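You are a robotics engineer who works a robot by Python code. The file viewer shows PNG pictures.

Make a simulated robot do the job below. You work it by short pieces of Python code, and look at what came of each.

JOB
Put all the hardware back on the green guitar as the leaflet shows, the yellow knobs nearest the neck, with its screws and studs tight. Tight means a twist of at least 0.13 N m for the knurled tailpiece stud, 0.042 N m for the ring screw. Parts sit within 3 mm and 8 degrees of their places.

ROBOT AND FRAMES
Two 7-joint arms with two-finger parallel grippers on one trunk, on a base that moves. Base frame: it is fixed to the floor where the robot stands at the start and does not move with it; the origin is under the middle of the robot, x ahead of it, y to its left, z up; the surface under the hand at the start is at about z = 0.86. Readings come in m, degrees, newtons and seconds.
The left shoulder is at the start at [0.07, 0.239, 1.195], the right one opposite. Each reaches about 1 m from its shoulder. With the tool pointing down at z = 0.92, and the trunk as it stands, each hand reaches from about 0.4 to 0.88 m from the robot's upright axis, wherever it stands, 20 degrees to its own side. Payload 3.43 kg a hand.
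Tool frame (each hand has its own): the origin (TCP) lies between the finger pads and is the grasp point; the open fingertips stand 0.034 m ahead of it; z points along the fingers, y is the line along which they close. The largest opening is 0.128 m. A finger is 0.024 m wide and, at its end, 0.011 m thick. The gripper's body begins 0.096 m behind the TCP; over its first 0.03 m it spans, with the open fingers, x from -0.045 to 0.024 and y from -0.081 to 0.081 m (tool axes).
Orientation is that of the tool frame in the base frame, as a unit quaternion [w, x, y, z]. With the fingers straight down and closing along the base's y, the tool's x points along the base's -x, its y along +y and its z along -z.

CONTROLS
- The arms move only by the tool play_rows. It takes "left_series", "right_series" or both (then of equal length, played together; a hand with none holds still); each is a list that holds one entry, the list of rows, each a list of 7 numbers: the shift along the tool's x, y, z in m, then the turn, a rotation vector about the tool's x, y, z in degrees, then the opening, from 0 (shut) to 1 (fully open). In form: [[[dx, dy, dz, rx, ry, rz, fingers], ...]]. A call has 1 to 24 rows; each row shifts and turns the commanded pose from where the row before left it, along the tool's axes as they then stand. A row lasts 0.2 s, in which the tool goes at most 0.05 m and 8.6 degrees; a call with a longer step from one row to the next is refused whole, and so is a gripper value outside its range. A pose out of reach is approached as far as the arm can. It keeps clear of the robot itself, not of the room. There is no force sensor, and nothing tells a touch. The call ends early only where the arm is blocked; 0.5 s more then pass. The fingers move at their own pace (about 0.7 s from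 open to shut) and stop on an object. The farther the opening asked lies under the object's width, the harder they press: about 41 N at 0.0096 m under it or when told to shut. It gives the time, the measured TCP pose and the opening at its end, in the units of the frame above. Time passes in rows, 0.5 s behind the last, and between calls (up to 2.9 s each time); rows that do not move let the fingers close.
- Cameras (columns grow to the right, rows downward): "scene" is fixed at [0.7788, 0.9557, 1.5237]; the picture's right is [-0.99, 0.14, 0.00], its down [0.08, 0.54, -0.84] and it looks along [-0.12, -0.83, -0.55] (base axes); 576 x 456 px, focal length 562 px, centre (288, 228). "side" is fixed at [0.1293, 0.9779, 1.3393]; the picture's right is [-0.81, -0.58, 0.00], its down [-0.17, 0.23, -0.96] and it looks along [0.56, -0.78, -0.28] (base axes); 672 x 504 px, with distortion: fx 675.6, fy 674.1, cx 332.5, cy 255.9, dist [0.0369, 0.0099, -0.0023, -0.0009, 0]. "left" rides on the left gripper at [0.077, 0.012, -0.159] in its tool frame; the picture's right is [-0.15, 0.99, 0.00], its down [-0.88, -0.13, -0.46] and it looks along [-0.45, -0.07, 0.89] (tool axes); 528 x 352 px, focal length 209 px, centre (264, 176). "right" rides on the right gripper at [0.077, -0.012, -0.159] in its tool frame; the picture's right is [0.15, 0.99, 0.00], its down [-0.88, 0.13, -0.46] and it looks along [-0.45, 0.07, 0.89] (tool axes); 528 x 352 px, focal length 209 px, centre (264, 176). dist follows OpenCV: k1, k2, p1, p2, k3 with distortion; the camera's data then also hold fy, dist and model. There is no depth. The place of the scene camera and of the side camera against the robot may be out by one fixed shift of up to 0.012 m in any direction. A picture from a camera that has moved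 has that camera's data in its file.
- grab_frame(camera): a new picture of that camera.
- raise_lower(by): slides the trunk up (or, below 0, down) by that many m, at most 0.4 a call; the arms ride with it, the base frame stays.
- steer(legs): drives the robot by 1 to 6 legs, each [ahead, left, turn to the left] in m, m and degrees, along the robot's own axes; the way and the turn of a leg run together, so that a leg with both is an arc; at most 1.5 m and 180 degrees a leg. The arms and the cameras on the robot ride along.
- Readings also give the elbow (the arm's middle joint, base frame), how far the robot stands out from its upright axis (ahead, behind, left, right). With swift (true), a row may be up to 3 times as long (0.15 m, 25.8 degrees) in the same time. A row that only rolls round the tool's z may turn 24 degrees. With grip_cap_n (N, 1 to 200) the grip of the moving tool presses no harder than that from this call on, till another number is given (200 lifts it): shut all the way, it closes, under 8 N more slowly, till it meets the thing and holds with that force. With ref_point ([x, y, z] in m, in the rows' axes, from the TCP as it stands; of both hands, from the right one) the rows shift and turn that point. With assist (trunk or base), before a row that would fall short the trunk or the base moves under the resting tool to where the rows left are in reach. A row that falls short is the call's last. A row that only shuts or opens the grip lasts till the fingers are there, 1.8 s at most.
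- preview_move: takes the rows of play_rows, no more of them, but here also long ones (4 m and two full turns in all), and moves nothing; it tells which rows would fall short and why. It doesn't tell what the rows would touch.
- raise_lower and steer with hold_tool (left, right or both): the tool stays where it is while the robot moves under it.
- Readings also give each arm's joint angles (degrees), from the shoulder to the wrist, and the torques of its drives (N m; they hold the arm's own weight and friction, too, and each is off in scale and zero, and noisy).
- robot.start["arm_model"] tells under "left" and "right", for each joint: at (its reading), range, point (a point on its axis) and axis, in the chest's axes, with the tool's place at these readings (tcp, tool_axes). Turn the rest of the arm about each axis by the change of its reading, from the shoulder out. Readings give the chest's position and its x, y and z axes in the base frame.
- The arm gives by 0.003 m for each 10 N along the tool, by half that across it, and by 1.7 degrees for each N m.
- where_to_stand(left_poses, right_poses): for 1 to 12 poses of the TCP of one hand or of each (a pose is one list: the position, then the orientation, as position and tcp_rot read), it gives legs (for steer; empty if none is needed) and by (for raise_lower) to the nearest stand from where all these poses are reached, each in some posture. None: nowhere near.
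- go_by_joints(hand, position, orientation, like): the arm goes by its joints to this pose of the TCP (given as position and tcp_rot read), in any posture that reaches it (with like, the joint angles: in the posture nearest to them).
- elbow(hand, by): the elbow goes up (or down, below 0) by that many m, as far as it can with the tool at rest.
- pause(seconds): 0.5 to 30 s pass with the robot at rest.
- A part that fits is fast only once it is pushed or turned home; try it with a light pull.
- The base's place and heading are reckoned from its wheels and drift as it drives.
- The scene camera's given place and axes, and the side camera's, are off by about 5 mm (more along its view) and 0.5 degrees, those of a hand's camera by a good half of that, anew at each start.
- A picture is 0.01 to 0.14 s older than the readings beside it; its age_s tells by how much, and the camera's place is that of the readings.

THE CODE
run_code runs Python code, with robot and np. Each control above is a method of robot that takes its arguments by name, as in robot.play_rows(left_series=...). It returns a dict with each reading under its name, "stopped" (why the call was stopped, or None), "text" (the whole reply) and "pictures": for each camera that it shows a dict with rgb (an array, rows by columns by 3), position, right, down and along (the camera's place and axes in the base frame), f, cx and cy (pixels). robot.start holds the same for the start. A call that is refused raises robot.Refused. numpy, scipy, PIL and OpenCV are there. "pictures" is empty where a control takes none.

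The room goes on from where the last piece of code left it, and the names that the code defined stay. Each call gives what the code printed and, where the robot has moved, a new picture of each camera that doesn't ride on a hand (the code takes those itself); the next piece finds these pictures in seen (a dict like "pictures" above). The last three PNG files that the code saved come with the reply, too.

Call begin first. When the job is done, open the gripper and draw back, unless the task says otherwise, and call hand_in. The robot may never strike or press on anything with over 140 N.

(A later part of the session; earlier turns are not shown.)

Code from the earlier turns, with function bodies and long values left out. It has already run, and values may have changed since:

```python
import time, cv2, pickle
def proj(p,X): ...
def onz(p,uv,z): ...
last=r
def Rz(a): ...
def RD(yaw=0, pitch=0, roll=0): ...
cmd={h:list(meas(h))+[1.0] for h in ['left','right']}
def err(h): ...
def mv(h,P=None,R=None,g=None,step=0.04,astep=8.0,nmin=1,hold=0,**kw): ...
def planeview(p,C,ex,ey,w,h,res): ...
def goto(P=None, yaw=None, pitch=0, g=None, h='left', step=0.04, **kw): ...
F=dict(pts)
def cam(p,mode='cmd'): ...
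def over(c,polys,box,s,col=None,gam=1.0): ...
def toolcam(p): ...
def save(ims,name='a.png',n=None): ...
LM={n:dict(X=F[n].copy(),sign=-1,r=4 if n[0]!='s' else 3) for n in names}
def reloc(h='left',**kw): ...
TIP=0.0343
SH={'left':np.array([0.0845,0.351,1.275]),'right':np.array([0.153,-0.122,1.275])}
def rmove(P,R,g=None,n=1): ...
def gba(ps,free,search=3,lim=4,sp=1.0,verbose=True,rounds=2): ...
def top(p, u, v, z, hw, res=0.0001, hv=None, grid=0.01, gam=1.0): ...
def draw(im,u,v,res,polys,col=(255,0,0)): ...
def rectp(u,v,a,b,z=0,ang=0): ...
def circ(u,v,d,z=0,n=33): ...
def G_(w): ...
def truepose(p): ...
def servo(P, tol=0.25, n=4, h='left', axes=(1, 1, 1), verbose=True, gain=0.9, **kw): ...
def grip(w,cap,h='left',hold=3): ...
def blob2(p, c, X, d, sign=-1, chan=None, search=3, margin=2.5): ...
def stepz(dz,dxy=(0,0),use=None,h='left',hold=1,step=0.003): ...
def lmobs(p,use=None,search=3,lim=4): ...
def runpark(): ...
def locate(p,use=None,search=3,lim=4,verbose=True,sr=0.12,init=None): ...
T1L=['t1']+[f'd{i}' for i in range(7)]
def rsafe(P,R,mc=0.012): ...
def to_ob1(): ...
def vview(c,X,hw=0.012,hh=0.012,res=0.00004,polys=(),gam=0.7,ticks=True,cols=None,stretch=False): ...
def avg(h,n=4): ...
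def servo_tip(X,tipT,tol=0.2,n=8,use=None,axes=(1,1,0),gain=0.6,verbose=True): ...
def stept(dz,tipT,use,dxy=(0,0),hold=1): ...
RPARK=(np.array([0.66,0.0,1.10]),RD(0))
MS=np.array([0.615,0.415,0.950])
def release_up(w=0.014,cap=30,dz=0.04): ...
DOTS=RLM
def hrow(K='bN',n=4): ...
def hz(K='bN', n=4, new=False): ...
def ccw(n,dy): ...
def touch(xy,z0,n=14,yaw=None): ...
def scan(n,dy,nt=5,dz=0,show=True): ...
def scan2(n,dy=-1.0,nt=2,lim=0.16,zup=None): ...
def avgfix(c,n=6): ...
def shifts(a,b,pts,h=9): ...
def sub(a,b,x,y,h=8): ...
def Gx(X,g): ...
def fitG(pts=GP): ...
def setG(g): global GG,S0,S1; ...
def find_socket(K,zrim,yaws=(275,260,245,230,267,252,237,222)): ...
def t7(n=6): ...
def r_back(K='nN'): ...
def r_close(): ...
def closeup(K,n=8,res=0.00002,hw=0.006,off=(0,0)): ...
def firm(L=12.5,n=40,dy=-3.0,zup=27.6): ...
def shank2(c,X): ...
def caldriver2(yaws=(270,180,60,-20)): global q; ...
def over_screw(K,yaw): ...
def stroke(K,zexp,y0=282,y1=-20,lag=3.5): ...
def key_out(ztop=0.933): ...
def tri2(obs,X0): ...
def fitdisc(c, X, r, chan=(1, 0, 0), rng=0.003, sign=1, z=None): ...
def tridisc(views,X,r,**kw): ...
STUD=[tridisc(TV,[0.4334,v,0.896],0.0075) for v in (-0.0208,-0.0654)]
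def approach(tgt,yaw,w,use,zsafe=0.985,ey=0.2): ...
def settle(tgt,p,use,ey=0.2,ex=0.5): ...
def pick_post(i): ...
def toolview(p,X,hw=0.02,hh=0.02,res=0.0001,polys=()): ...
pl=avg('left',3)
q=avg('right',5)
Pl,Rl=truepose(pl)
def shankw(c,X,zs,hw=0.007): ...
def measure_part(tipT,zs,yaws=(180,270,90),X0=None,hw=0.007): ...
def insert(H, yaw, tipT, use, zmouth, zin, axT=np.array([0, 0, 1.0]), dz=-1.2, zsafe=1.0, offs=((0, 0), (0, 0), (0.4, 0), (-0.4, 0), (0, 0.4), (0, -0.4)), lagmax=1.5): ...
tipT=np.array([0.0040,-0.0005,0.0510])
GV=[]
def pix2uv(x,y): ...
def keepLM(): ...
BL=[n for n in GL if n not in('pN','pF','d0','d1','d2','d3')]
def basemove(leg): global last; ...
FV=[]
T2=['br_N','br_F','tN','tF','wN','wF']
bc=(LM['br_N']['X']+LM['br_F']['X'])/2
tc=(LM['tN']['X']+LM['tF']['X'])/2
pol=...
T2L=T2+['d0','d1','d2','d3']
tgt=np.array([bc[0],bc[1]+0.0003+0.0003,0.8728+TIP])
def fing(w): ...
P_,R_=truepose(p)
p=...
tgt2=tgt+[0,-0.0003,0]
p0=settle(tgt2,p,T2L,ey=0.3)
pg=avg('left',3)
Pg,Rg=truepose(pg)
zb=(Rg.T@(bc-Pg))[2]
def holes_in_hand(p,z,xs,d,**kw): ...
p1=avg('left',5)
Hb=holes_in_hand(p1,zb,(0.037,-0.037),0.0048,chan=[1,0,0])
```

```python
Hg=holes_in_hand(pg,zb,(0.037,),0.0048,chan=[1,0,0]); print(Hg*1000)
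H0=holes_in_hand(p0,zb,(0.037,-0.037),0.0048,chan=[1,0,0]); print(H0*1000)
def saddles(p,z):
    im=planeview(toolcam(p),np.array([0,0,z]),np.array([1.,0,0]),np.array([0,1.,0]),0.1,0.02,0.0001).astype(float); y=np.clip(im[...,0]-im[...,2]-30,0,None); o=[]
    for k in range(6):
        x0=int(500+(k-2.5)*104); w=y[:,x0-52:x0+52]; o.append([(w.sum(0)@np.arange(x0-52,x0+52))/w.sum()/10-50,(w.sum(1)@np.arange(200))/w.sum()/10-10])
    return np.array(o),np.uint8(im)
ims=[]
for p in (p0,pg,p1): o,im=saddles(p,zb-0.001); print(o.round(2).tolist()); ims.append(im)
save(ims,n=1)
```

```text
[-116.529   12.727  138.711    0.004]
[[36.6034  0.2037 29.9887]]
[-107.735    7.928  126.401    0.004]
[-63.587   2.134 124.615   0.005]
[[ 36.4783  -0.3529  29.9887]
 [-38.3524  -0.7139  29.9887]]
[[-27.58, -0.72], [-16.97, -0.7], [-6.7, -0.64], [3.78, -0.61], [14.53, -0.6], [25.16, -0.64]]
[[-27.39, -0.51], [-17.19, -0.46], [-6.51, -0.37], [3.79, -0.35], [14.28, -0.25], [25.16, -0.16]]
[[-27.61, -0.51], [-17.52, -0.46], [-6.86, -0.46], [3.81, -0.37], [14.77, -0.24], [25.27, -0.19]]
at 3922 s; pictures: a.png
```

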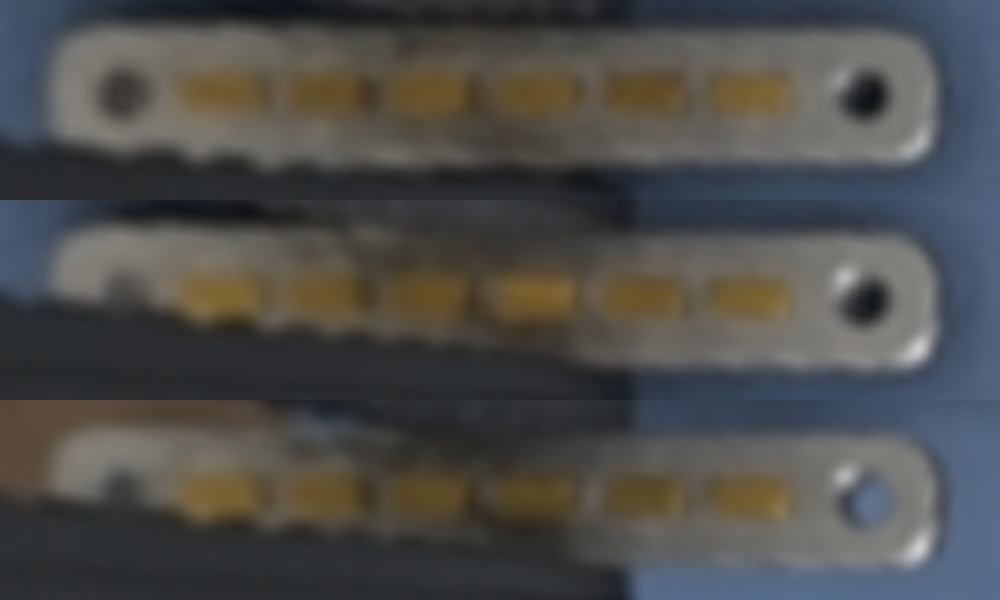

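```python
PN=tridisc(GV,[*F['pN'][:2],0.9228],0.009,chan=(1,0,0)); PF=tridisc(GV,[*F['pF'][:2],0.9228],0.009,chan=(1,0,0)); print(F['pN'],F['pF'],np.linalg.norm(PN-PF))
g=fitG()
bT=np.array([-0.0002,-0.00015,0.037]); a_=np.radians(0.45); hN=bT+0.037*np.array([np.cos(a_),np.sin(a_),0]); hF=bT-0.037*np.array([np.cos(a_),np.sin(a_),0])
goto([0.66,-0.03,1.05]); goto([0.59,0.20,1.06]); goto([0.58,0.50,1.02])
BL=[n for n in BL if n not in('pN','pF')]
p=reloc(use=BL)
PC=(PN+PF)/2; mv('left',np.array([PC[0],PC[1],0.945])-RD(0)@bT,step=0.01,hold=1); p=avg('left',3); locate(p,use=BL); P_,R_=truepose(p)
print((P_+R_@hN-PN)*1000,(P_+R_@hF-PF)*1000)
save([vview(cam(p),PC,0.06,0.06,0.00015,polys=[circ(*PN[:2],0.018,0.9228),circ(*PF[:2],0.018,0.9228),[PN,PN+[0,0,0.01]],[PF,PF+[0,0,0.01]]])[0]])
```

```text
res [-0.1   0.03  0.02  0.06  0.   -0.   -0.19 -0.11 -0.07 -0.02  0.15 -0.07 -0.06  0.03 -0.15  0.    0.07 -0.03]
[0.5449 0.516  0.9242] dia [18.2 18.5 18.4 17.9 18.  17.9 18.1 18.2 18.5]
res [ 0.03  0.08 -0.1  -0.07 -0.   -0.05 -0.03 -0.01  0.01  0.08  0.05 -0.11 -0.    0.05]
[0.6189 0.5157 0.9242] dia [18.6 18.5 18.2 18.4 18.3 18.2 18.8]
[0.5447 0.5162 0.9184] [0.6185 0.5159 0.9183] 0.07400516001512193
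G [ 0.463  0.46  -0.271] n 18 res 0.074
dev [ 1.62  0.88 -1.29 -0.09 -0.17  0.03] n 20 0 res 0.09  []
dev [ 0.82  0.12 -0.75 -0.12 -0.21  0.02] n 21 0 res 0.09  []
[ 0.9555  0.1763 19.8842] [ 0.9484 -0.0913 20.1983]
at 3930 s; pictures: scene, side, a.png
```

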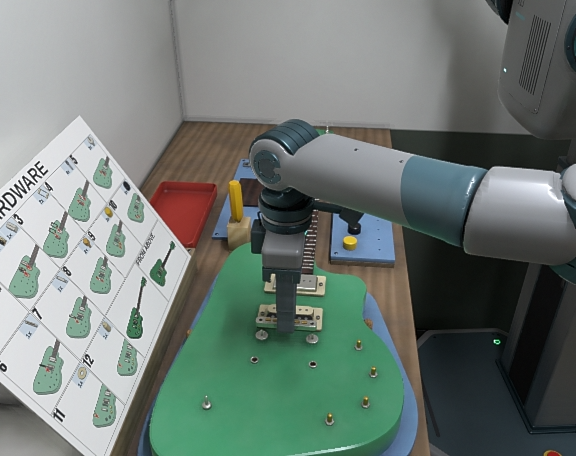

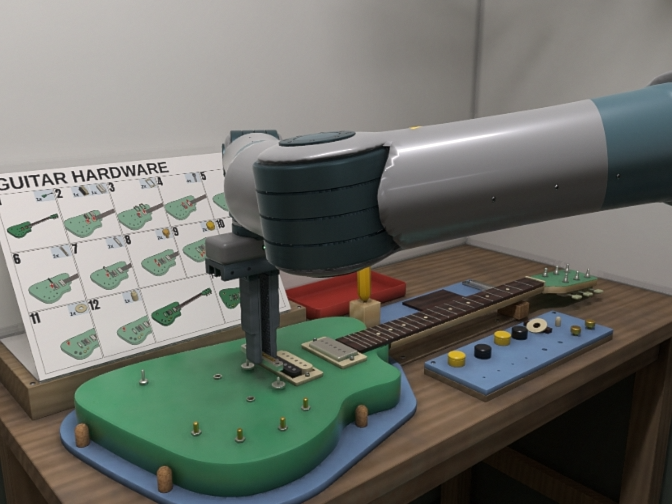

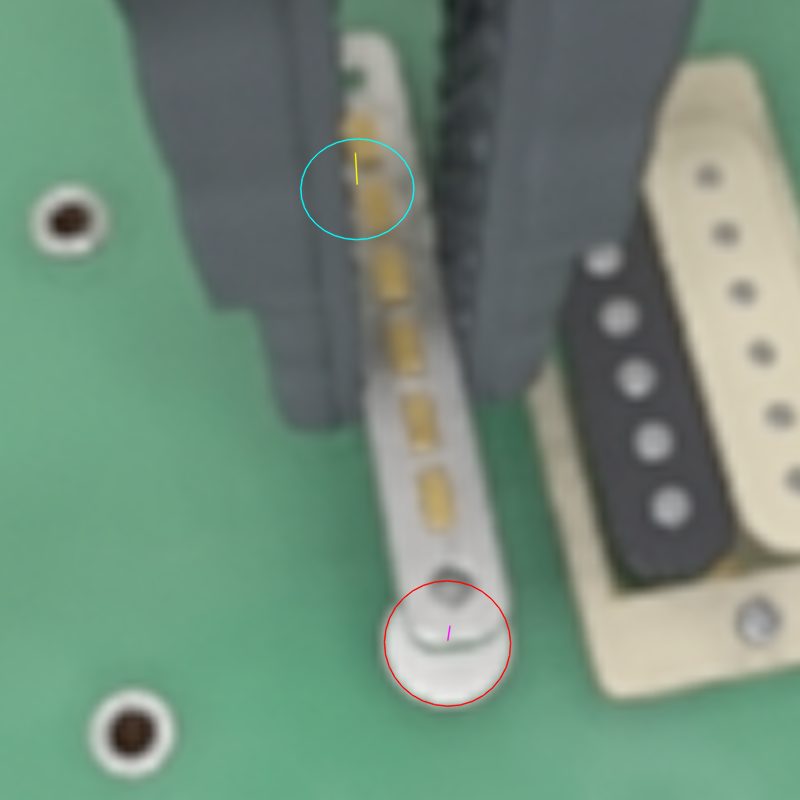

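```python
mv('left',np.array([PC[0],PC[1],0.9375])-cmd['left'][1]@bT-p['dev'][:3]*1e-3,Rz(0.15)@cmd['left'][1],step=0.004,hold=1)
p=reloc(use=BL); p=servo_tip(PC,bT,use=BL,tol=0.15,n=10); P_,R_=truepose(p); print((P_+R_@hN-PN)*1000,(P_+R_@hF-PF)*1000)
for k in range(16):
    p=stept(-1.0,bT,BL)
    if p['lag'][2]>1.6: break
save([vview(cam(p),PC,0.06,0.06,0.00015)[0]])
```

```text
dev [ 0.38  0.14 -0.12 -0.09 -0.22 -0.14] n 20 0 res 0.11  []
[ 0.29  0.02 -0.  ] [ 0.35  0.01 -0.  ] [ 0.3  -0.04 -0.  ] [ 0.31  0.01 -0.  ] [ 0.27  0.03 -0.  ] [ 0.27  0.02 -0.  ] [-0.65 -0.29 -0.  ] [ 0.03  0.88 -0.  ] [ 0.15 -0.07 -0.  ] 
[-0.1451  0.2031 13.109 ] [-0.1522 -0.0665 13.4189]
tip [0.5818 0.5162 0.9364] lag [-0.42 -0.05 -0.77] w 0.012
tip [0.5818 0.5162 0.9357] lag [-0.37 -0.07 -0.43] w 0.012
tip [0.5819 0.5163 0.9338] lag [-0.27  0.04 -1.37] w 0.012
tip [0.5819 0.5163 0.9337] lag [-0.27  0.02 -0.43] w 0.012
tip [0.5819 0.5164 0.9322] lag [-0.32  0.06 -0.95] w 0.012
tip [0.5819 0.5163 0.9318] lag [-0.25  0.05 -0.34] w 0.012
tip [0.5821 0.5155 0.9298] lag [-0.06 -0.83 -1.28] w 0.012
tip [0.5821 0.5155 0.9298] lag [-0.07 -0.79 -0.31] w 0.012
tip [0.5822 0.5155 0.9288] lag [-0.01 -0.75 -0.34] w 0.012
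tip [0.5823 0.5157 0.928 ] lag [ 0.1  -0.63 -0.17] w 0.012
tip [0.5823 0.5158 0.926 ] lag [ 0.14 -0.51 -1.15] w 0.012
tip [0.5823 0.5158 0.9257] lag [ 0.15 -0.47 -0.38] w 0.012
tip [0.5824 0.5159 0.9238] lag [ 0.25 -0.39 -1.37] w 0.012
tip [0.5824 0.516  0.9234] lag [ 0.25 -0.33 -0.78] w 0.012
tip [0.5825 0.5161 0.9228] lag [ 0.31 -0.18 -0.37] w 0.012
tip [0.5825 0.5161 0.9223] lag [ 0.33 -0.18  0.2 ] w 0.012
at 3943 s; pictures: scene, side, a.png
```

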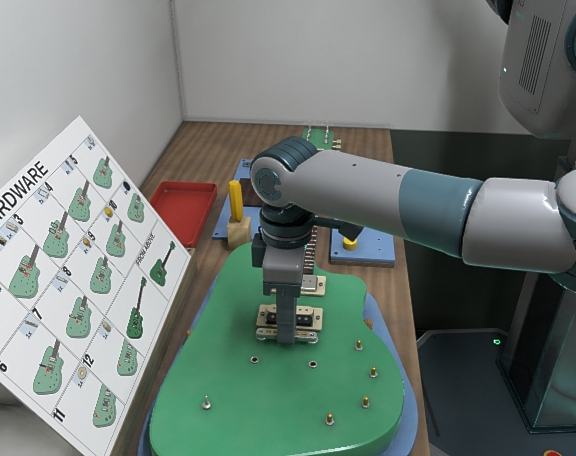

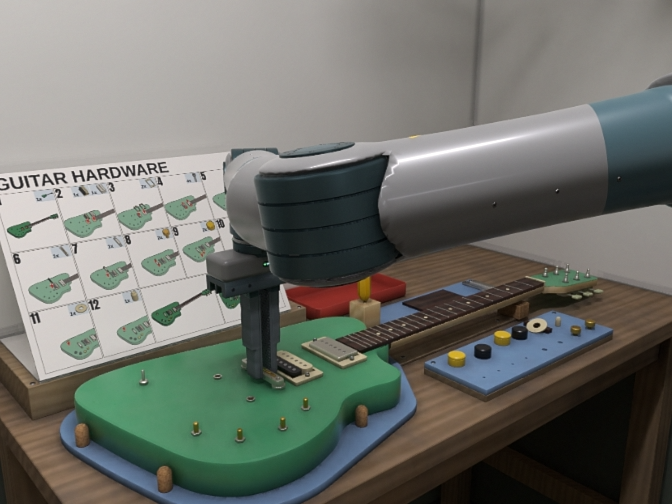

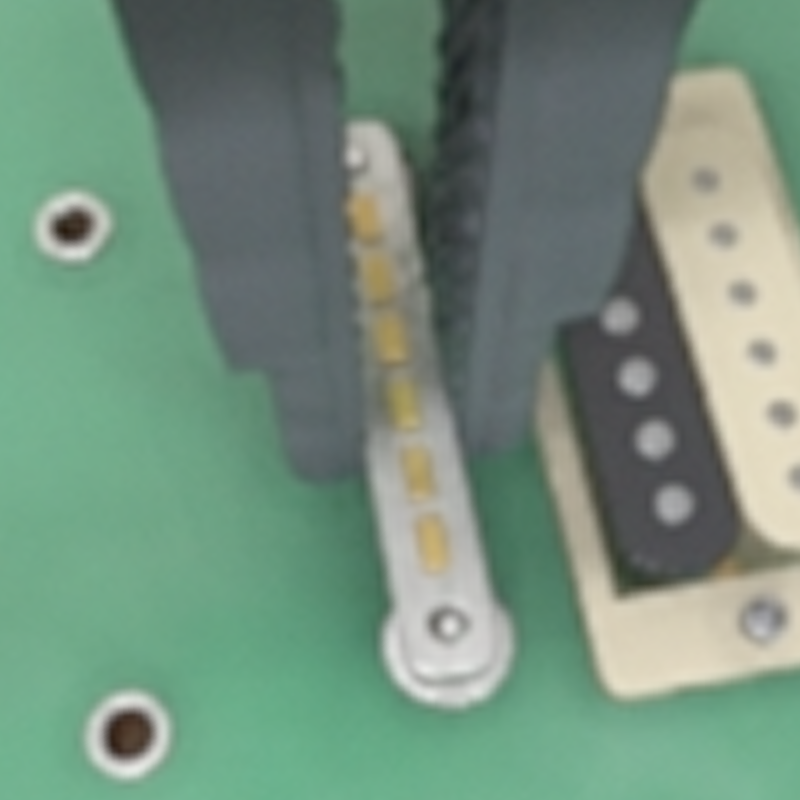

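```python
for k in range(5):
    p=stept(-1.0,bT,BL)
    if p['lag'][2]>2.5: break
stept(p['lag'][2]-0.2,bT,BL); release_up(0.0170,30,0.05); grip(0.06,30)
p=avg('left',4); locate(p,use=BL)
im=top(p,PC[0],PC[1],0.932,0.06,0.00015,hv=0.03); draw(im,PC[0],PC[1],0.00015,[rectp(PC[0],PC[1],0.087,0.0135),circ(*PN[:2],0.0048),circ(*PF[:2],0.0048)])
save([im])
```

```text
tip [0.5825 0.5161 0.9223] lag [ 0.34 -0.19  1.18] w 0.012
tip [0.5825 0.5161 0.9224] lag [ 0.33 -0.18  2.23] w 0.012
tip [0.5825 0.5161 0.9224] lag [ 0.33 -0.18  3.24] w 0.012
tip [0.5825 0.5161 0.9223] lag [ 0.35 -0.19  0.15] w 0.012
width 0.0174
width 0.0596
dev [ 0.07 -0.61 -1.68 -0.19 -0.04  0.02] n 19 0 res 0.12  []
at 3950 s; pictures: scene, side, a.png
```

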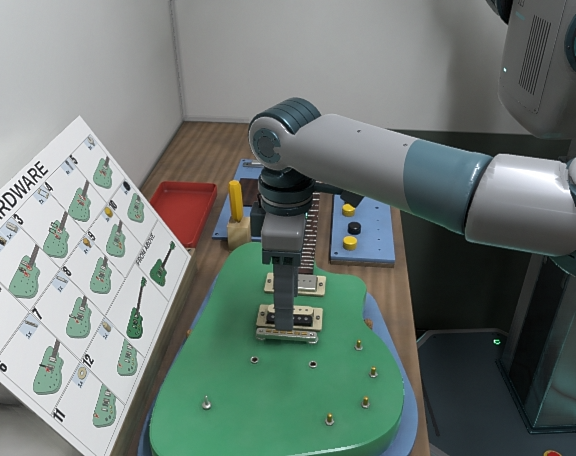

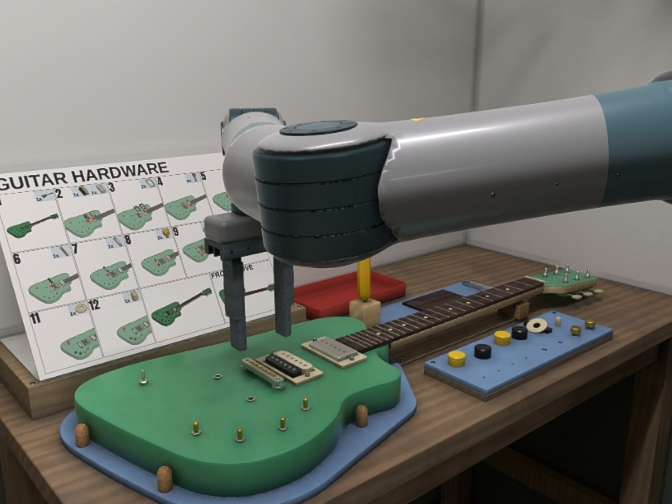

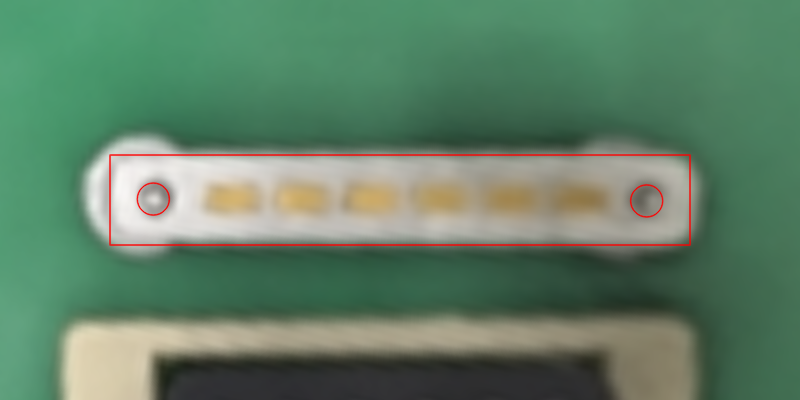

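```python
goto([0.58,0.48,1.06]); goto([0.59,0.20,1.06]); goto([0.66,-0.03,1.03])
T2L=['tN','tF','wN','wF','d0','d1','d2','d3']; ims=[]
for (u,v,z,yaw) in [(0.70,-0.01,0.94,0),(0.69,-0.13,0.95,90)]:
    try: goto([u,v,z],yaw,g=G_(0.1))
    except RuntimeError as e: print(str(e)[:300]); continue
    mv('left',hold=1); p=avg('left',5); locate(p,use=T2L,search=4,lim=6); print(cam(p)['position'])
    if p['ok']: cmd['left'][0]=cmd['left'][0]+p['dev'][:3]*1e-3
    ims.append(vview(cam(p),tc,0.06,0.04,0.00015)[0])
SCn=avgfix('scene'); ims.append(np.uint8(cv2.resize(SCn[150:185,235:290],None,fx=14,fy=14,interpolation=cv2.INTER_CUBIC).clip(0,255)))
save(ims,n=2)
```

```text
dev [-1.04 -0.82  1.24 -0.17 -0.01  0.06] n 2 0 res 0.07  []
[0.6205 0.0039 1.1001]
dev [-0.51 -1.52 -1.41 -0.09 -0.11  0.24] n 4 0 res 0.27  ['tF']
[ 0.6751 -0.2098  1.1075]
at 3962 s; pictures: scene, side, a.png
```

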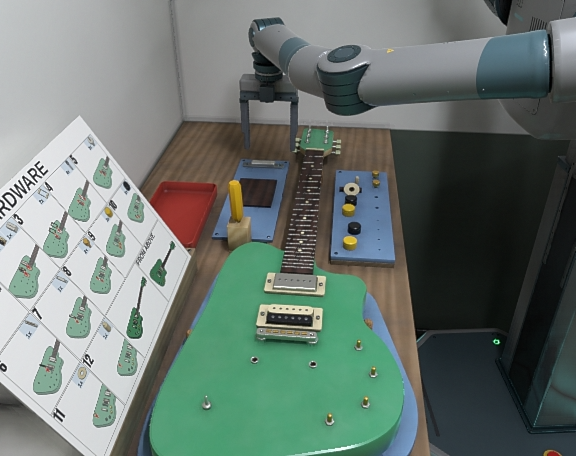

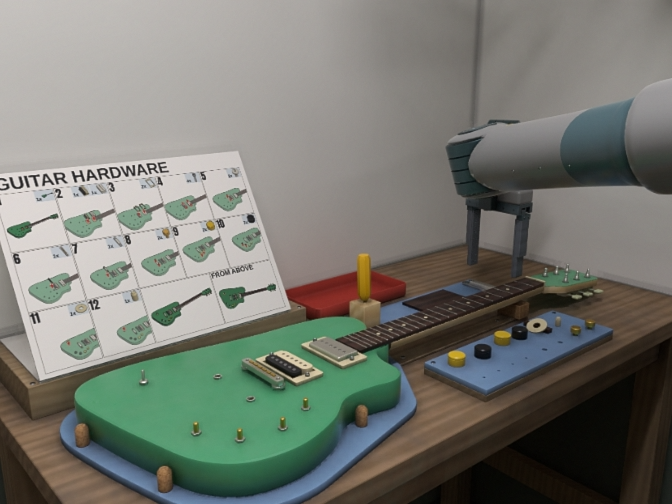

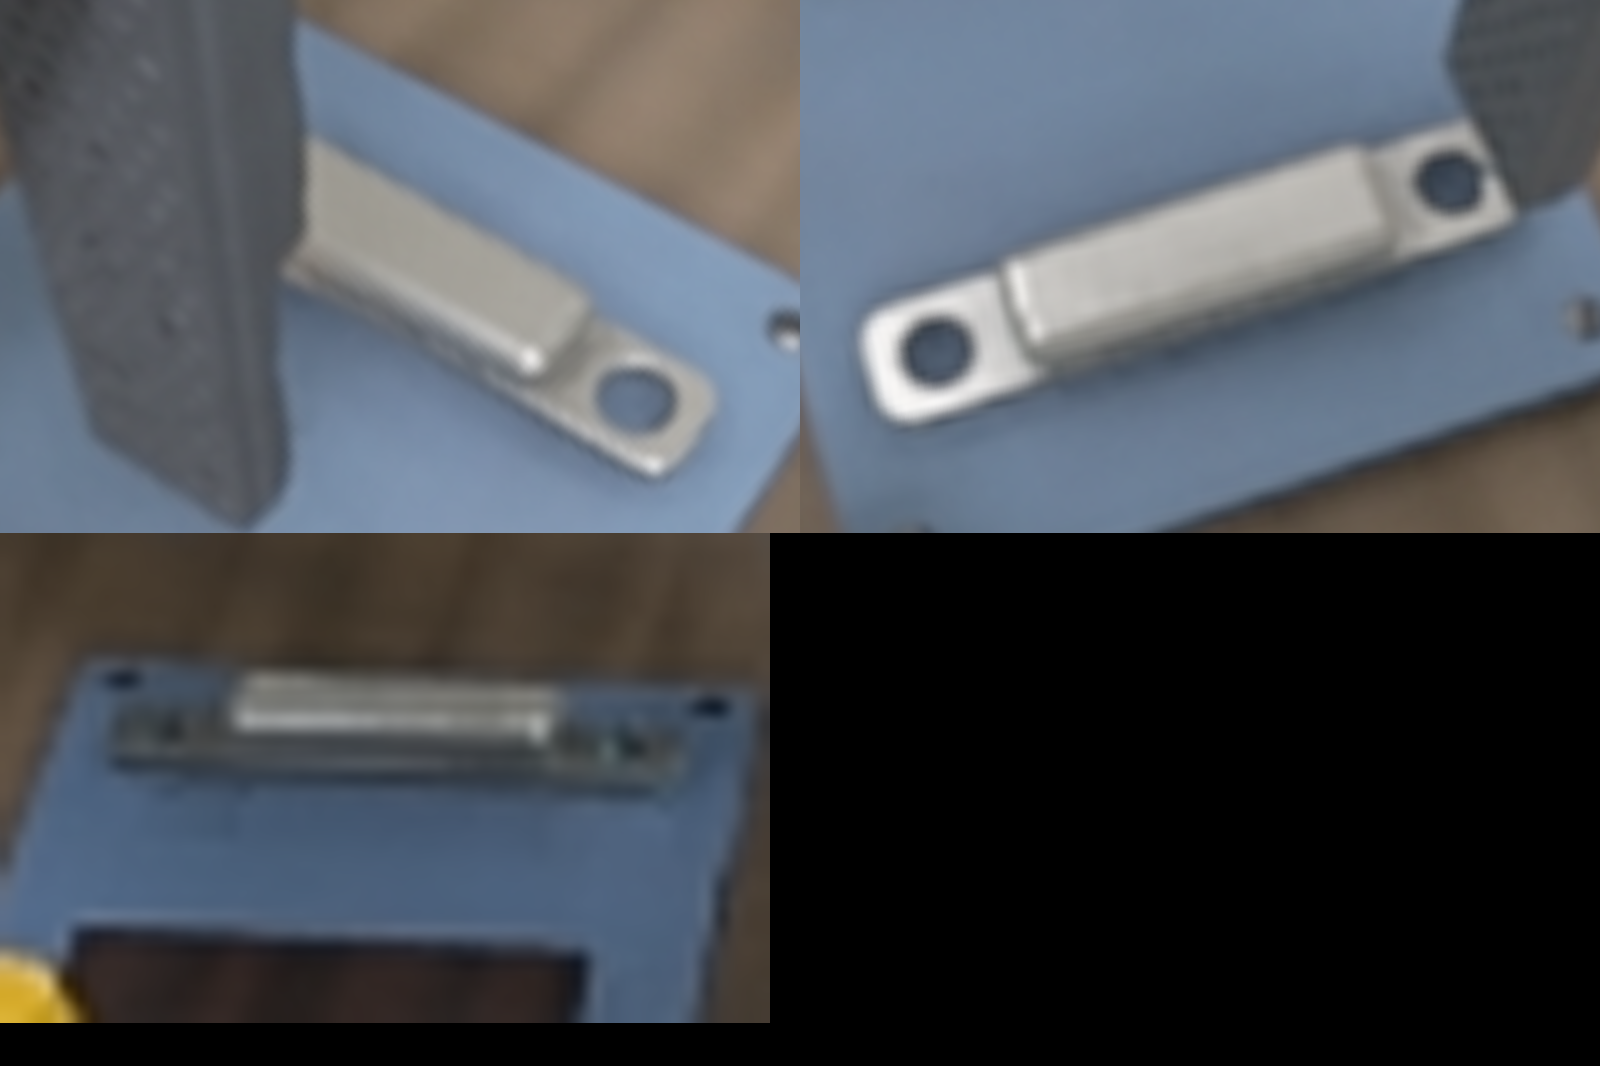

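```python
tgt=np.array([tc[0],tc[1]+0.0003,0.8735+TIP])
goto([0.69,-0.10,0.96],0,g=G_(0.027))
p=approach(tgt,0,0.027,T2L,zsafe=0.955)
for k in range(4):
    p=stepz(-2.8,use=T2L)
    assert p['dev'][2]<2.2
p0=settle(tgt,p,T2L,ey=0.3); Pg,Rg=truepose(p0); zt=(Rg.T@(tc-Pg))[2]; print('ear top in tool',Rg.T@(tc-Pg))
grip(0,30); pg=avg('left',3)
mv('left',cmd['left'][0]+[0,0,0.02],step=0.004); mv('left',cmd['left'][0]+[0,0,0.05],step=0.02,hold=1); p1=avg('left',4)
ims=[]
for p in (p0,pg,p1):
    H_=holes_in_hand(p,zt,(0.041,),0.011,chan=[1,0,0]); print(H_*1000)
    ims.append(np.ascontiguousarray(planeview(toolcam(p),np.array([0,0,zt]),np.array([1.,0,0]),np.array([0,1.,0]),0.12,0.03,0.0001)))
save(ims,n=1)
```

```text
dev [ 0.38  1.25  2.05 -0.06 -0.11  0.13] n 3 0 res 0.17  []
cmd [ 0.7066 -0.1207  0.9181] true [ 0.7069 -0.1213  0.9181] dev [ 0.24 -0.6   0.   -0.05 -0.15  0.09] w 0.0267
cmd [ 0.7066 -0.1207  0.9153] true [ 0.7064 -0.1213  0.9145] dev [-0.21 -0.61 -0.85 -0.07 -0.09  0.11] w 0.0267
cmd [ 0.7066 -0.1207  0.9125] true [ 0.7067 -0.1211  0.9122] dev [ 0.03 -0.39 -0.35 -0.07 -0.09  0.13] w 0.0267
cmd [ 0.7066 -0.1207  0.9097] true [ 0.7063 -0.1215  0.9093] dev [-0.3  -0.82 -0.46 -0.06 -0.1   0.07] w 0.0267
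e [-0.36  0.18 -0.22] 0
ear top in tool [ 0.0004 -0.0001  0.0329]
width 0.0176
[-108.71     7.903  156.699    0.012]
[[41.6843 -0.0721 32.9109]]
[-82.801   7.631 132.469   0.012]
[[41.0166  0.0537 32.9109]]
[-108.029    6.498  190.13     0.014]
[[41.5969 -0.0864 32.9109]]
at 3976 s; pictures: scene, side, a.png
```

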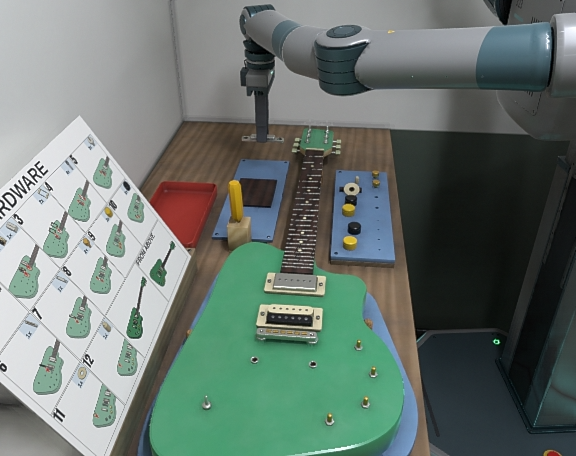

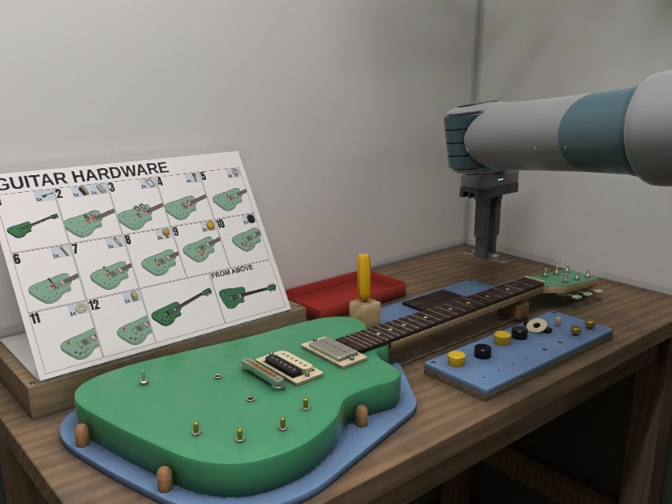

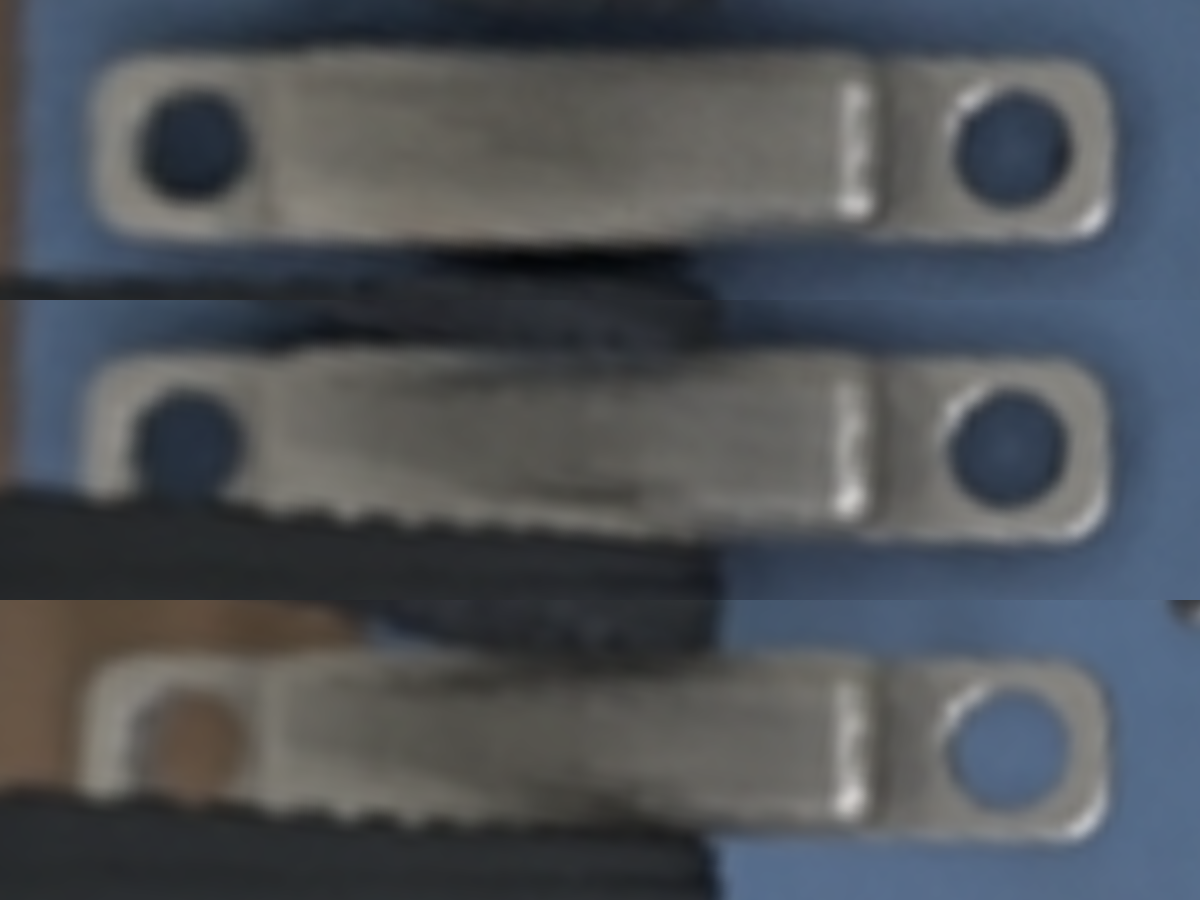

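```python
bT=np.array([-0.00025,-0.0003,0.0377]); hN=bT+0.041*np.array([np.cos(a_),np.sin(a_),0]); hF=bT-0.041*np.array([np.cos(a_),np.sin(a_),0])
goto([0.66,-0.03,1.05]); goto([0.59,0.20,1.06]); goto([0.58,0.54,1.02])
SN,SF=LM['sN']['X'],LM['sF']['X']; SC=(SN+SF)/2; print(SN,SF)
BL=[n for n in BL if n not in('sN','sF')]
p=reloc(use=BL); mv('left',np.array([SC[0],SC[1],0.935])-RD(0)@bT,step=0.012,hold=1); p=reloc(use=BL); P_,R_=truepose(p)
e1,e2=(P_+R_@hN-SN),(P_+R_@hF-SF); dy=np.degrees((e1[1]-e2[1])/0.082); print(e1*1000,e2*1000,dy)
mv('left',np.array([SC[0],SC[1],0.9255])-cmd['left'][1]@bT,Rz(dy)@cmd['left'][1],step=0.004,hold=1)
p=servo_tip(SC,bT,use=BL,tol=0.25,n=8); P_,R_=truepose(p); print((P_+R_@hN-SN)*1000,(P_+R_@hF-SF)*1000)
for k in range(10):
    p=stept(-1.0,bT,BL)
    if p['lag'][2]>1.2: break
save([vview(cam(p),SC,0.06,0.06,0.00015)[0]])
```

```text
[0.5409 0.5621 0.9213] [0.6227 0.5617 0.9215]
dev [ 2.44  1.97 -3.02  0.24 -0.05  0.03] n 22 0 res 0.11  []
dev [-0.55 -1.01 -0.31  0.1  -0.14 -0.01] n 19 0 res 0.09  []
[-0.5904 -0.827  13.2412] [-0.3281 -1.0677 13.2985] 0.16822495168091203
[-0.49 -0.36 -0.  ] [-0.57  0.02 -0.  ] [ 0.13  0.25 -0.  ] 
[-0.2617 -0.1253  4.1274] [ 0.0007 -0.3729  4.0096]
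tip [0.5816 0.5618 0.9249] lag [0.41 0.12 0.45] w 0.0176
tip [0.5815 0.5618 0.9231] lag [ 0.35  0.12 -0.37] w 0.0176
tip [0.5816 0.5618 0.923 ] lag [0.39 0.04 0.5 ] w 0.0176
tip [0.5815 0.5619 0.9214] lag [ 0.37  0.16 -0.06] w 0.0176
tip [0.5815 0.562  0.9207] lag [0.36 0.31 0.24] w 0.0176
tip [0.5815 0.5621 0.92  ] lag [0.31 0.33 0.54] w 0.0176
tip [0.5815 0.5621 0.92  ] lag [0.31 0.34 1.52] w 0.0176
at 3990 s; pictures: scene, side, a.png
```

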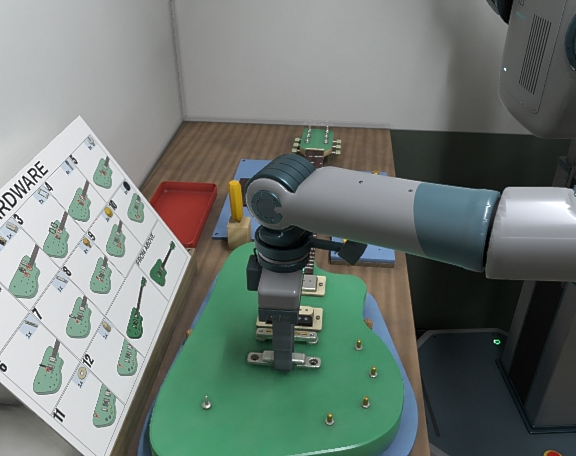

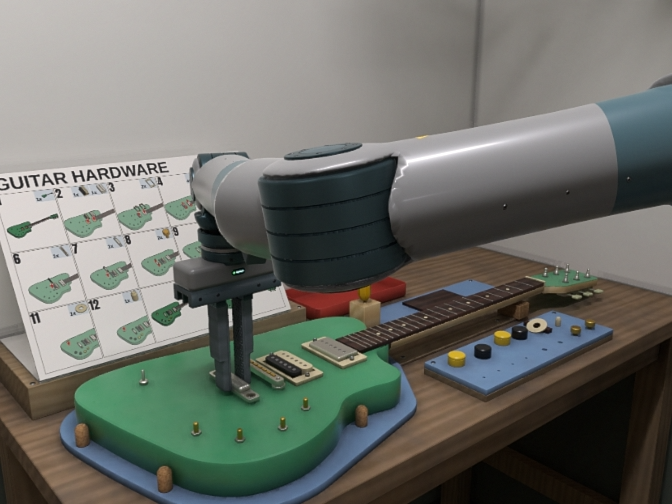

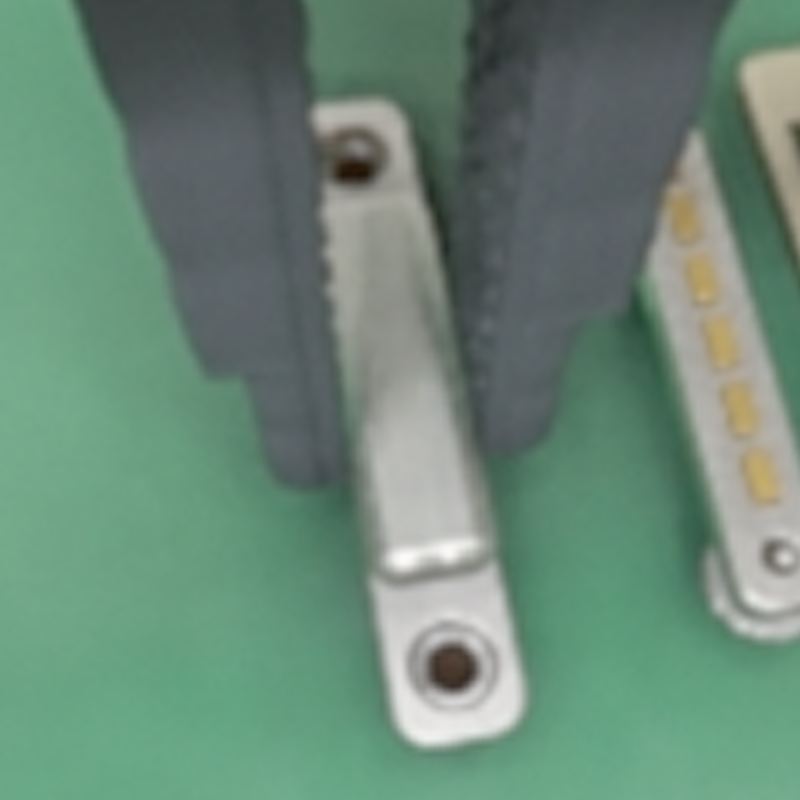

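```python
stept(1.0,bT,BL); release_up(0.026,30,0.05); grip(0.06,30)
def look_above(X,yaw,z=0.995,n=4,use=None,off=(0.077,0.012)):
    P=np.array([X[0],X[1],z])-RD(yaw)@np.array([off[0],off[1],0]); goto(P,yaw); mv('left',hold=1); p=avg('left',n); locate(p,use=use or BL)
    if p['ok']: cmd['left'][0]=cmd['left'][0]+p['dev'][:3]*1e-3
    return p
ims=[]; SV=[]
for X,yaw in ((SN,0),(SF,0),(SF,270),(SN,270)):
    p=look_above(X,yaw,z=0.985,off=(0.05,0.0)); SV.append(p); im=top(p,X[0],X[1],0.9214,0.015,0.00008); draw(im,X[0],X[1],0.00008,[circ(X[0],X[1],0.007)]); ims.append(im)
save(ims)
```

```text
tip [0.5815 0.5616 0.92  ] lag [ 0.32 -0.11  0.47] w 0.0176
width 0.0263
width 0.0606
dev [-0.32 -0.33 -0.34  0.03  0.04  0.01] n 20 0 res 0.07  []
dev [-0.34 -0.46  1.08  0.02  0.07  0.01] n 18 0 res 0.09  []
dev [ 0.45  0.84 -0.06  0.05 -0.13 -0.  ] n 8 0 res 0.1  []
dev [ 0.4   0.53  1.23  0.03 -0.13 -0.04] n 7 0 res 0.08  []
at 4009 s; pictures: scene, side, a.png
```

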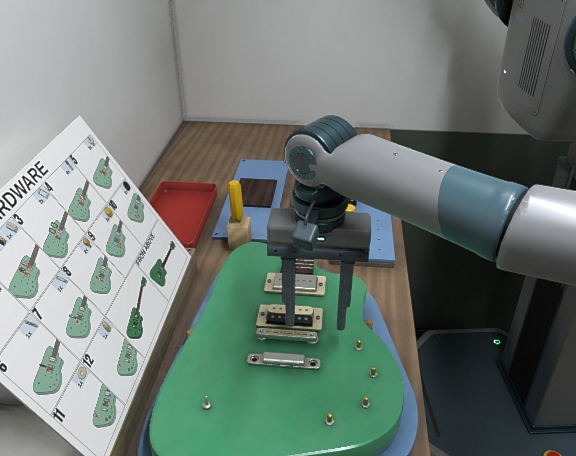

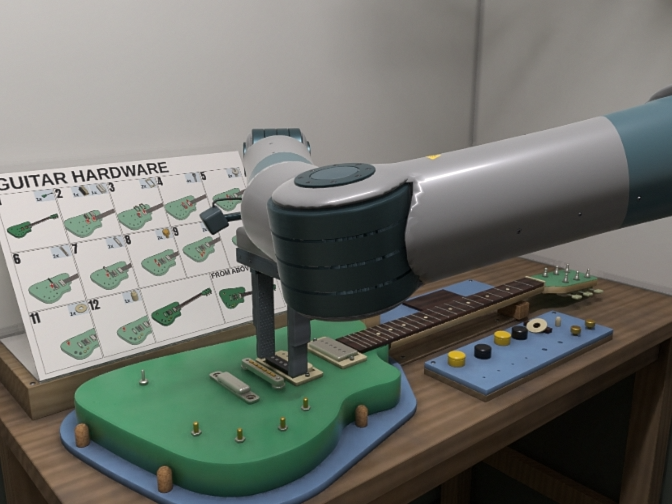

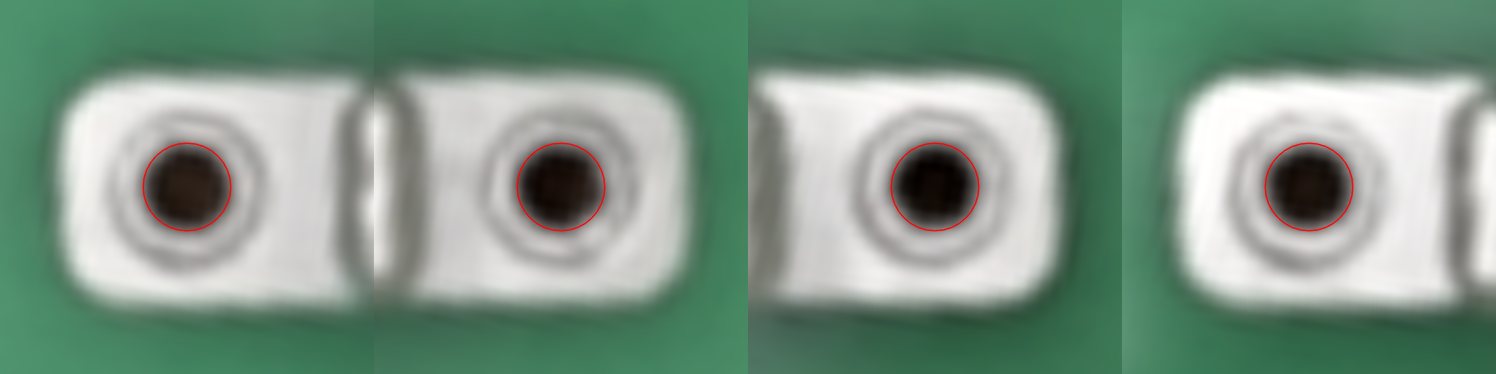

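```python
goto([0.54,0.50,1.03],180); goto([0.50,0.30,1.02]); goto([0.46,0.05,1.0])
def pick_stud(i,depth=0.0058):
    X=STUD[i].copy(); X[2]=0.8972; tgt=np.array([X[0],X[1]-0.0003,X[2]-depth+TIP])
    p=approach(tgt,180,0.024,T1L); f=fitdisc(cam(p),X,0.0075); print('head',f)
    p0=settle(tgt,p,T1L,ex=0.4)
    grip(0,30); pg=avg('left',3); locate(pg,use=T1L); Pg,Rg=truepose(pg); dTp=Rg.T@(X-Pg); print('head top in tool',dTp*1000)
    for dz in (2,3,5): p=stepz(dz,use=T1L)
    mv('left',cmd['left'][0]+[0,0,0.02],step=0.004); mv('left',cmd['left'][0]+[0,0,0.04],step=0.02); p1=avg('left',4); locate(p1,use=T1L)
    return dTp,p0,pg,p1
pT,p0,pg,p1=pick_stud(0)
save([toolview(p,pT,polys=[circ(pT[0],pT[1],0.015,pT[2])]) for p in (p0,pg,p1)]+[top(p1,STUD[0][0],STUD[0][1],0.8826,0.02)])
```

```text
dev [-2.7  -0.9  -0.83  0.19 -0.14  0.05] n 0 71 res  0.09 []
head (array([ 0.4348, -0.022 ,  0.8972]), np.float64(0.007848501225658193), np.float64(0.22028593124257334))
e [ 0.17 -0.14 -0.16] 6
width 0.0158
dev [ 0.06  1.3   0.1   0.09 -0.07  0.01] n 0 67 res  0.06 []
head top in tool [ 0.1018 -0.0937 29.1221]
cmd [ 0.4333 -0.0228  0.9282] true [ 0.4335 -0.0219  0.9274] dev [ 0.15  0.87 -0.83  0.11 -0.07  0.01] w 0.0158
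cmd [ 0.4333 -0.0228  0.9312] true [ 0.4335 -0.0218  0.9308] dev [ 0.23  1.   -0.45  0.09 -0.07  0.01] w 0.0158
cmd [ 0.4333 -0.0228  0.9362] true [ 0.4338 -0.0221  0.9353] dev [ 0.52  0.65 -0.92  0.1  -0.09  0.03] w 0.0158
dev [-0.71  1.42  0.2  -0.01 -0.2   0.02] n 1 78 res 0.46 0.14 ['d3']
at 4031 s; pictures: scene, side, a.png
```

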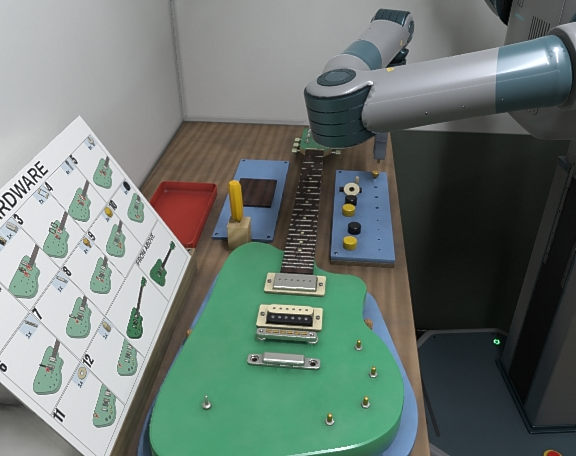

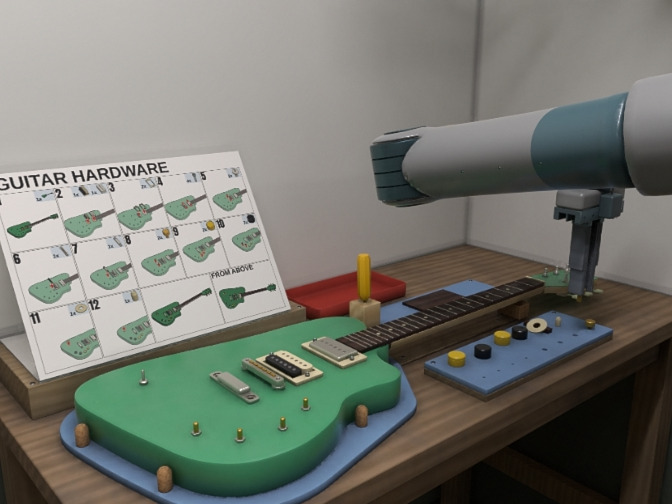

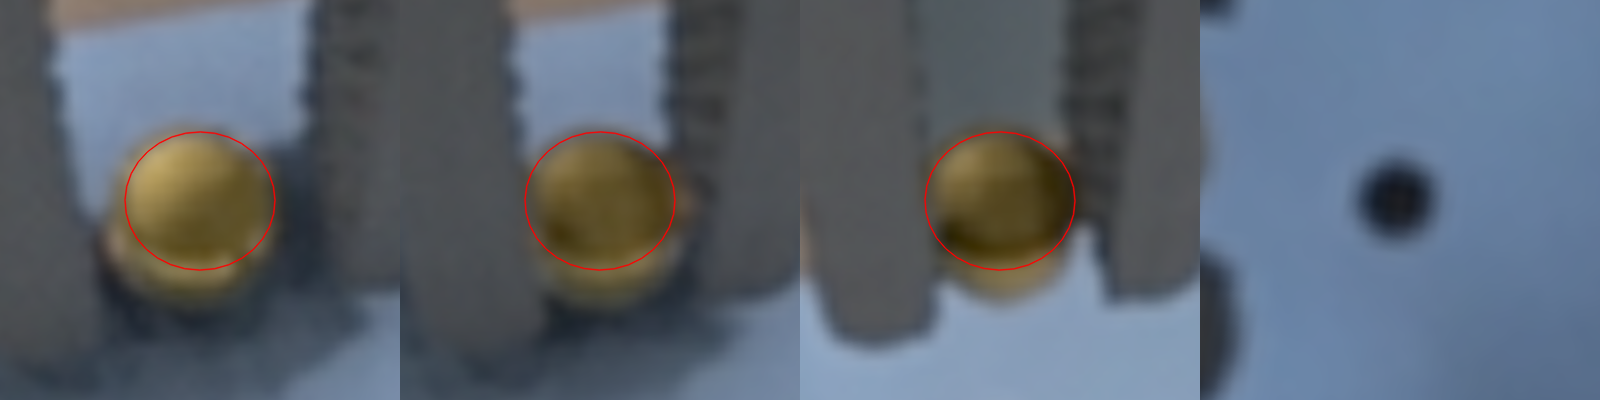

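```python
goto([0.48,0.10,1.03]); basemove([0,0.09,0]); mv('left',hold=1)
p=avg('left',3); locate(p,use=T1L,search=5,lim=8); p=reloc(use=T1L,search=5,lim=8); print(err('left'))
goto([0.52,0.36,1.03]); goto([0.56,0.43,1.02]); reloc(use=BL)
rmove([0.82,0.0,1.64],RD(0,70)); runpark(); rsafe(*RPARK)
tipT=pT+[0,0,0.028]
goto(MS-RD(180)@tipT,180); to_ob1(); mv('left',hold=1)
pl=avg('left',3); locate(pl,use=BL); q=avg('right',5); locate(q,use=DOTS,search=6,lim=8,sr=0.2); print(err('right'))
Pl,Rl=truepose(pl); X=Pl+Rl@pT
save([vview(cam(q),X+[0,0,-0.012],0.018,0.024,0.00006,polys=pp)[0] for pp in ([],[circ(X[0],X[1],0.016,X[2]),circ(X[0],X[1],0.016,X[2]-0.01),circ(X[0],X[1],0.006,X[2]-0.02),circ(X[0],X[1],0.006,X[2]-0.03)])])
```

```text
None [ 0.0676  0.0011 -6.    ] [ 0.0726  0.0856 -6.2   ]
left (array([ 3.3164,  9.5119, -1.37  ]), array([ 0.1278, -0.0997,  0.1362]))
right (array([ 1.2947,  6.0192, -2.04  ]), array([0.0362, 0.0298, 0.4232]))
TROUBLE None (array([ 4.8459,  9.1794, -1.07  ]), array([ 0.1278, -0.0997,  0.1362]))
['t: 4036.1', "left joints allow a turn about the tool's z of: [260.0, -70.0]"]
Traceback (most recent call last):
  File "code194", line 1, in <module>
    goto([0.48,0.10,1.03]); basemove([0,0.09,0]); mv('left',hold=1)
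                                                  ~~^^^^^^^^^^^^^^^
  File "code6", line 54, in mv
    return play(h,rows,**kw)
  File "code14", line 14, in play
    raise RuntimeError('stopped or short')
RuntimeError: stopped or short
at 4036 s; pictures: scene, side
```

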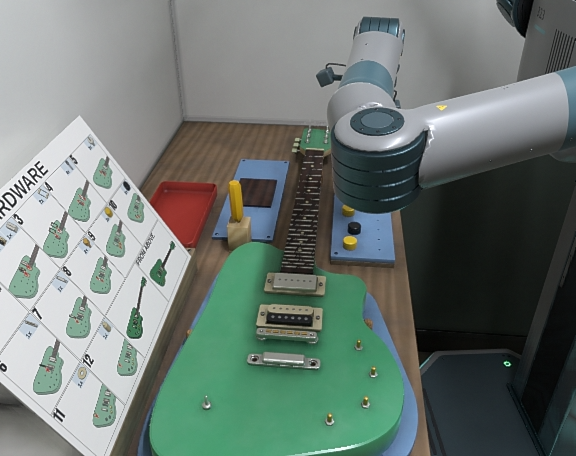

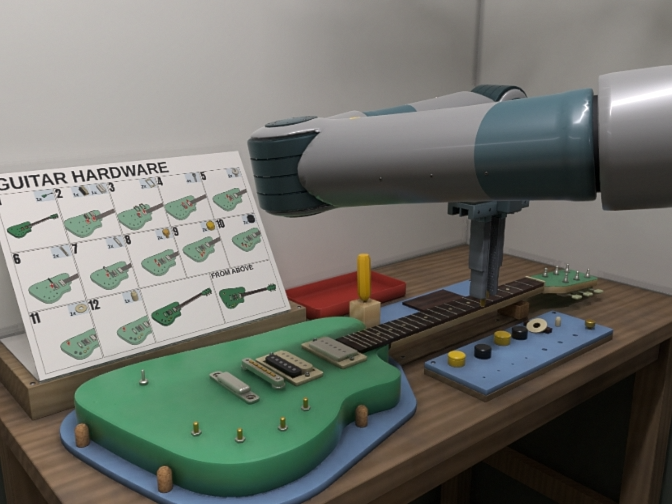

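```python
last=robot.pause(seconds=0.5)
for h in ('left','right'):
    e=err(h)[0]; cmd[h][0]=cmd[h][0]+np.array([e[0],e[1],0])*1e-3; SH[h]=SH[h]+[0,0.006,0]
p=avg('left',3); locate(p,use=T1L,search=5,lim=8); p=reloc(use=T1L,search=5,lim=8); print(err('left'))
goto([0.52,0.36,1.03]); goto([0.56,0.43,1.02]); reloc(use=BL); print(err('left'))
rmove([0.82,0.0,1.64],RD(0,70)); runpark(); rsafe(*RPARK)
tipT=pT+[0,0,0.028]
goto(MS-RD(180)@tipT,180); to_ob1(); mv('left',hold=1)
pl=avg('left',3); locate(pl,use=BL); q=avg('right',5); locate(q,use=DOTS,search=6,lim=8,sr=0.2); print(err('right'))
Pl,Rl=truepose(pl); X=Pl+Rl@pT
save([vview(cam(q),X+[0,0,-0.012],0.018,0.024,0.00006,polys=pp)[0] for pp in ([],[circ(X[0],X[1],0.016,X[2]),circ(X[0],X[1],0.016,X[2]-0.01),circ(X[0],X[1],0.006,X[2]-0.02),circ(X[0],X[1],0.006,X[2]-0.03)])])
```

```text
dev [-0.93  1.52  0.51 -0.07 -0.08  0.4 ] n 4 45 res 0.11 0.07 []
dev [-0.93  1.52  0.52 -0.07 -0.07  0.4 ] n 4 45 res 0.11 0.07 []
(array([ 0.9323, -1.5164, -1.4877]), array([ 0.1278, -0.0997,  0.1362]))
dev [-0.04  0.05 -1.55 -0.03  0.01  0.09] n 15 0 res 0.12  ['ck4', 'k1']
(array([ 0.1619, -1.1463, -1.0186]), array([-0.0994, -0.128 , -0.1775]))
dev [-0.69 -0.51  0.15  0.   -0.12  0.05] n 6 0 res 0.11  []
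dev [-0.17 -1.26 -4.3   0.24  0.    0.32] n 7 0 res 0.18  []
(array([-0.2142, -2.1685, -3.034 ]), array([-0.1621, -0.0131,  0.4179]))
at 4052 s; pictures: scene, side, a.png
```

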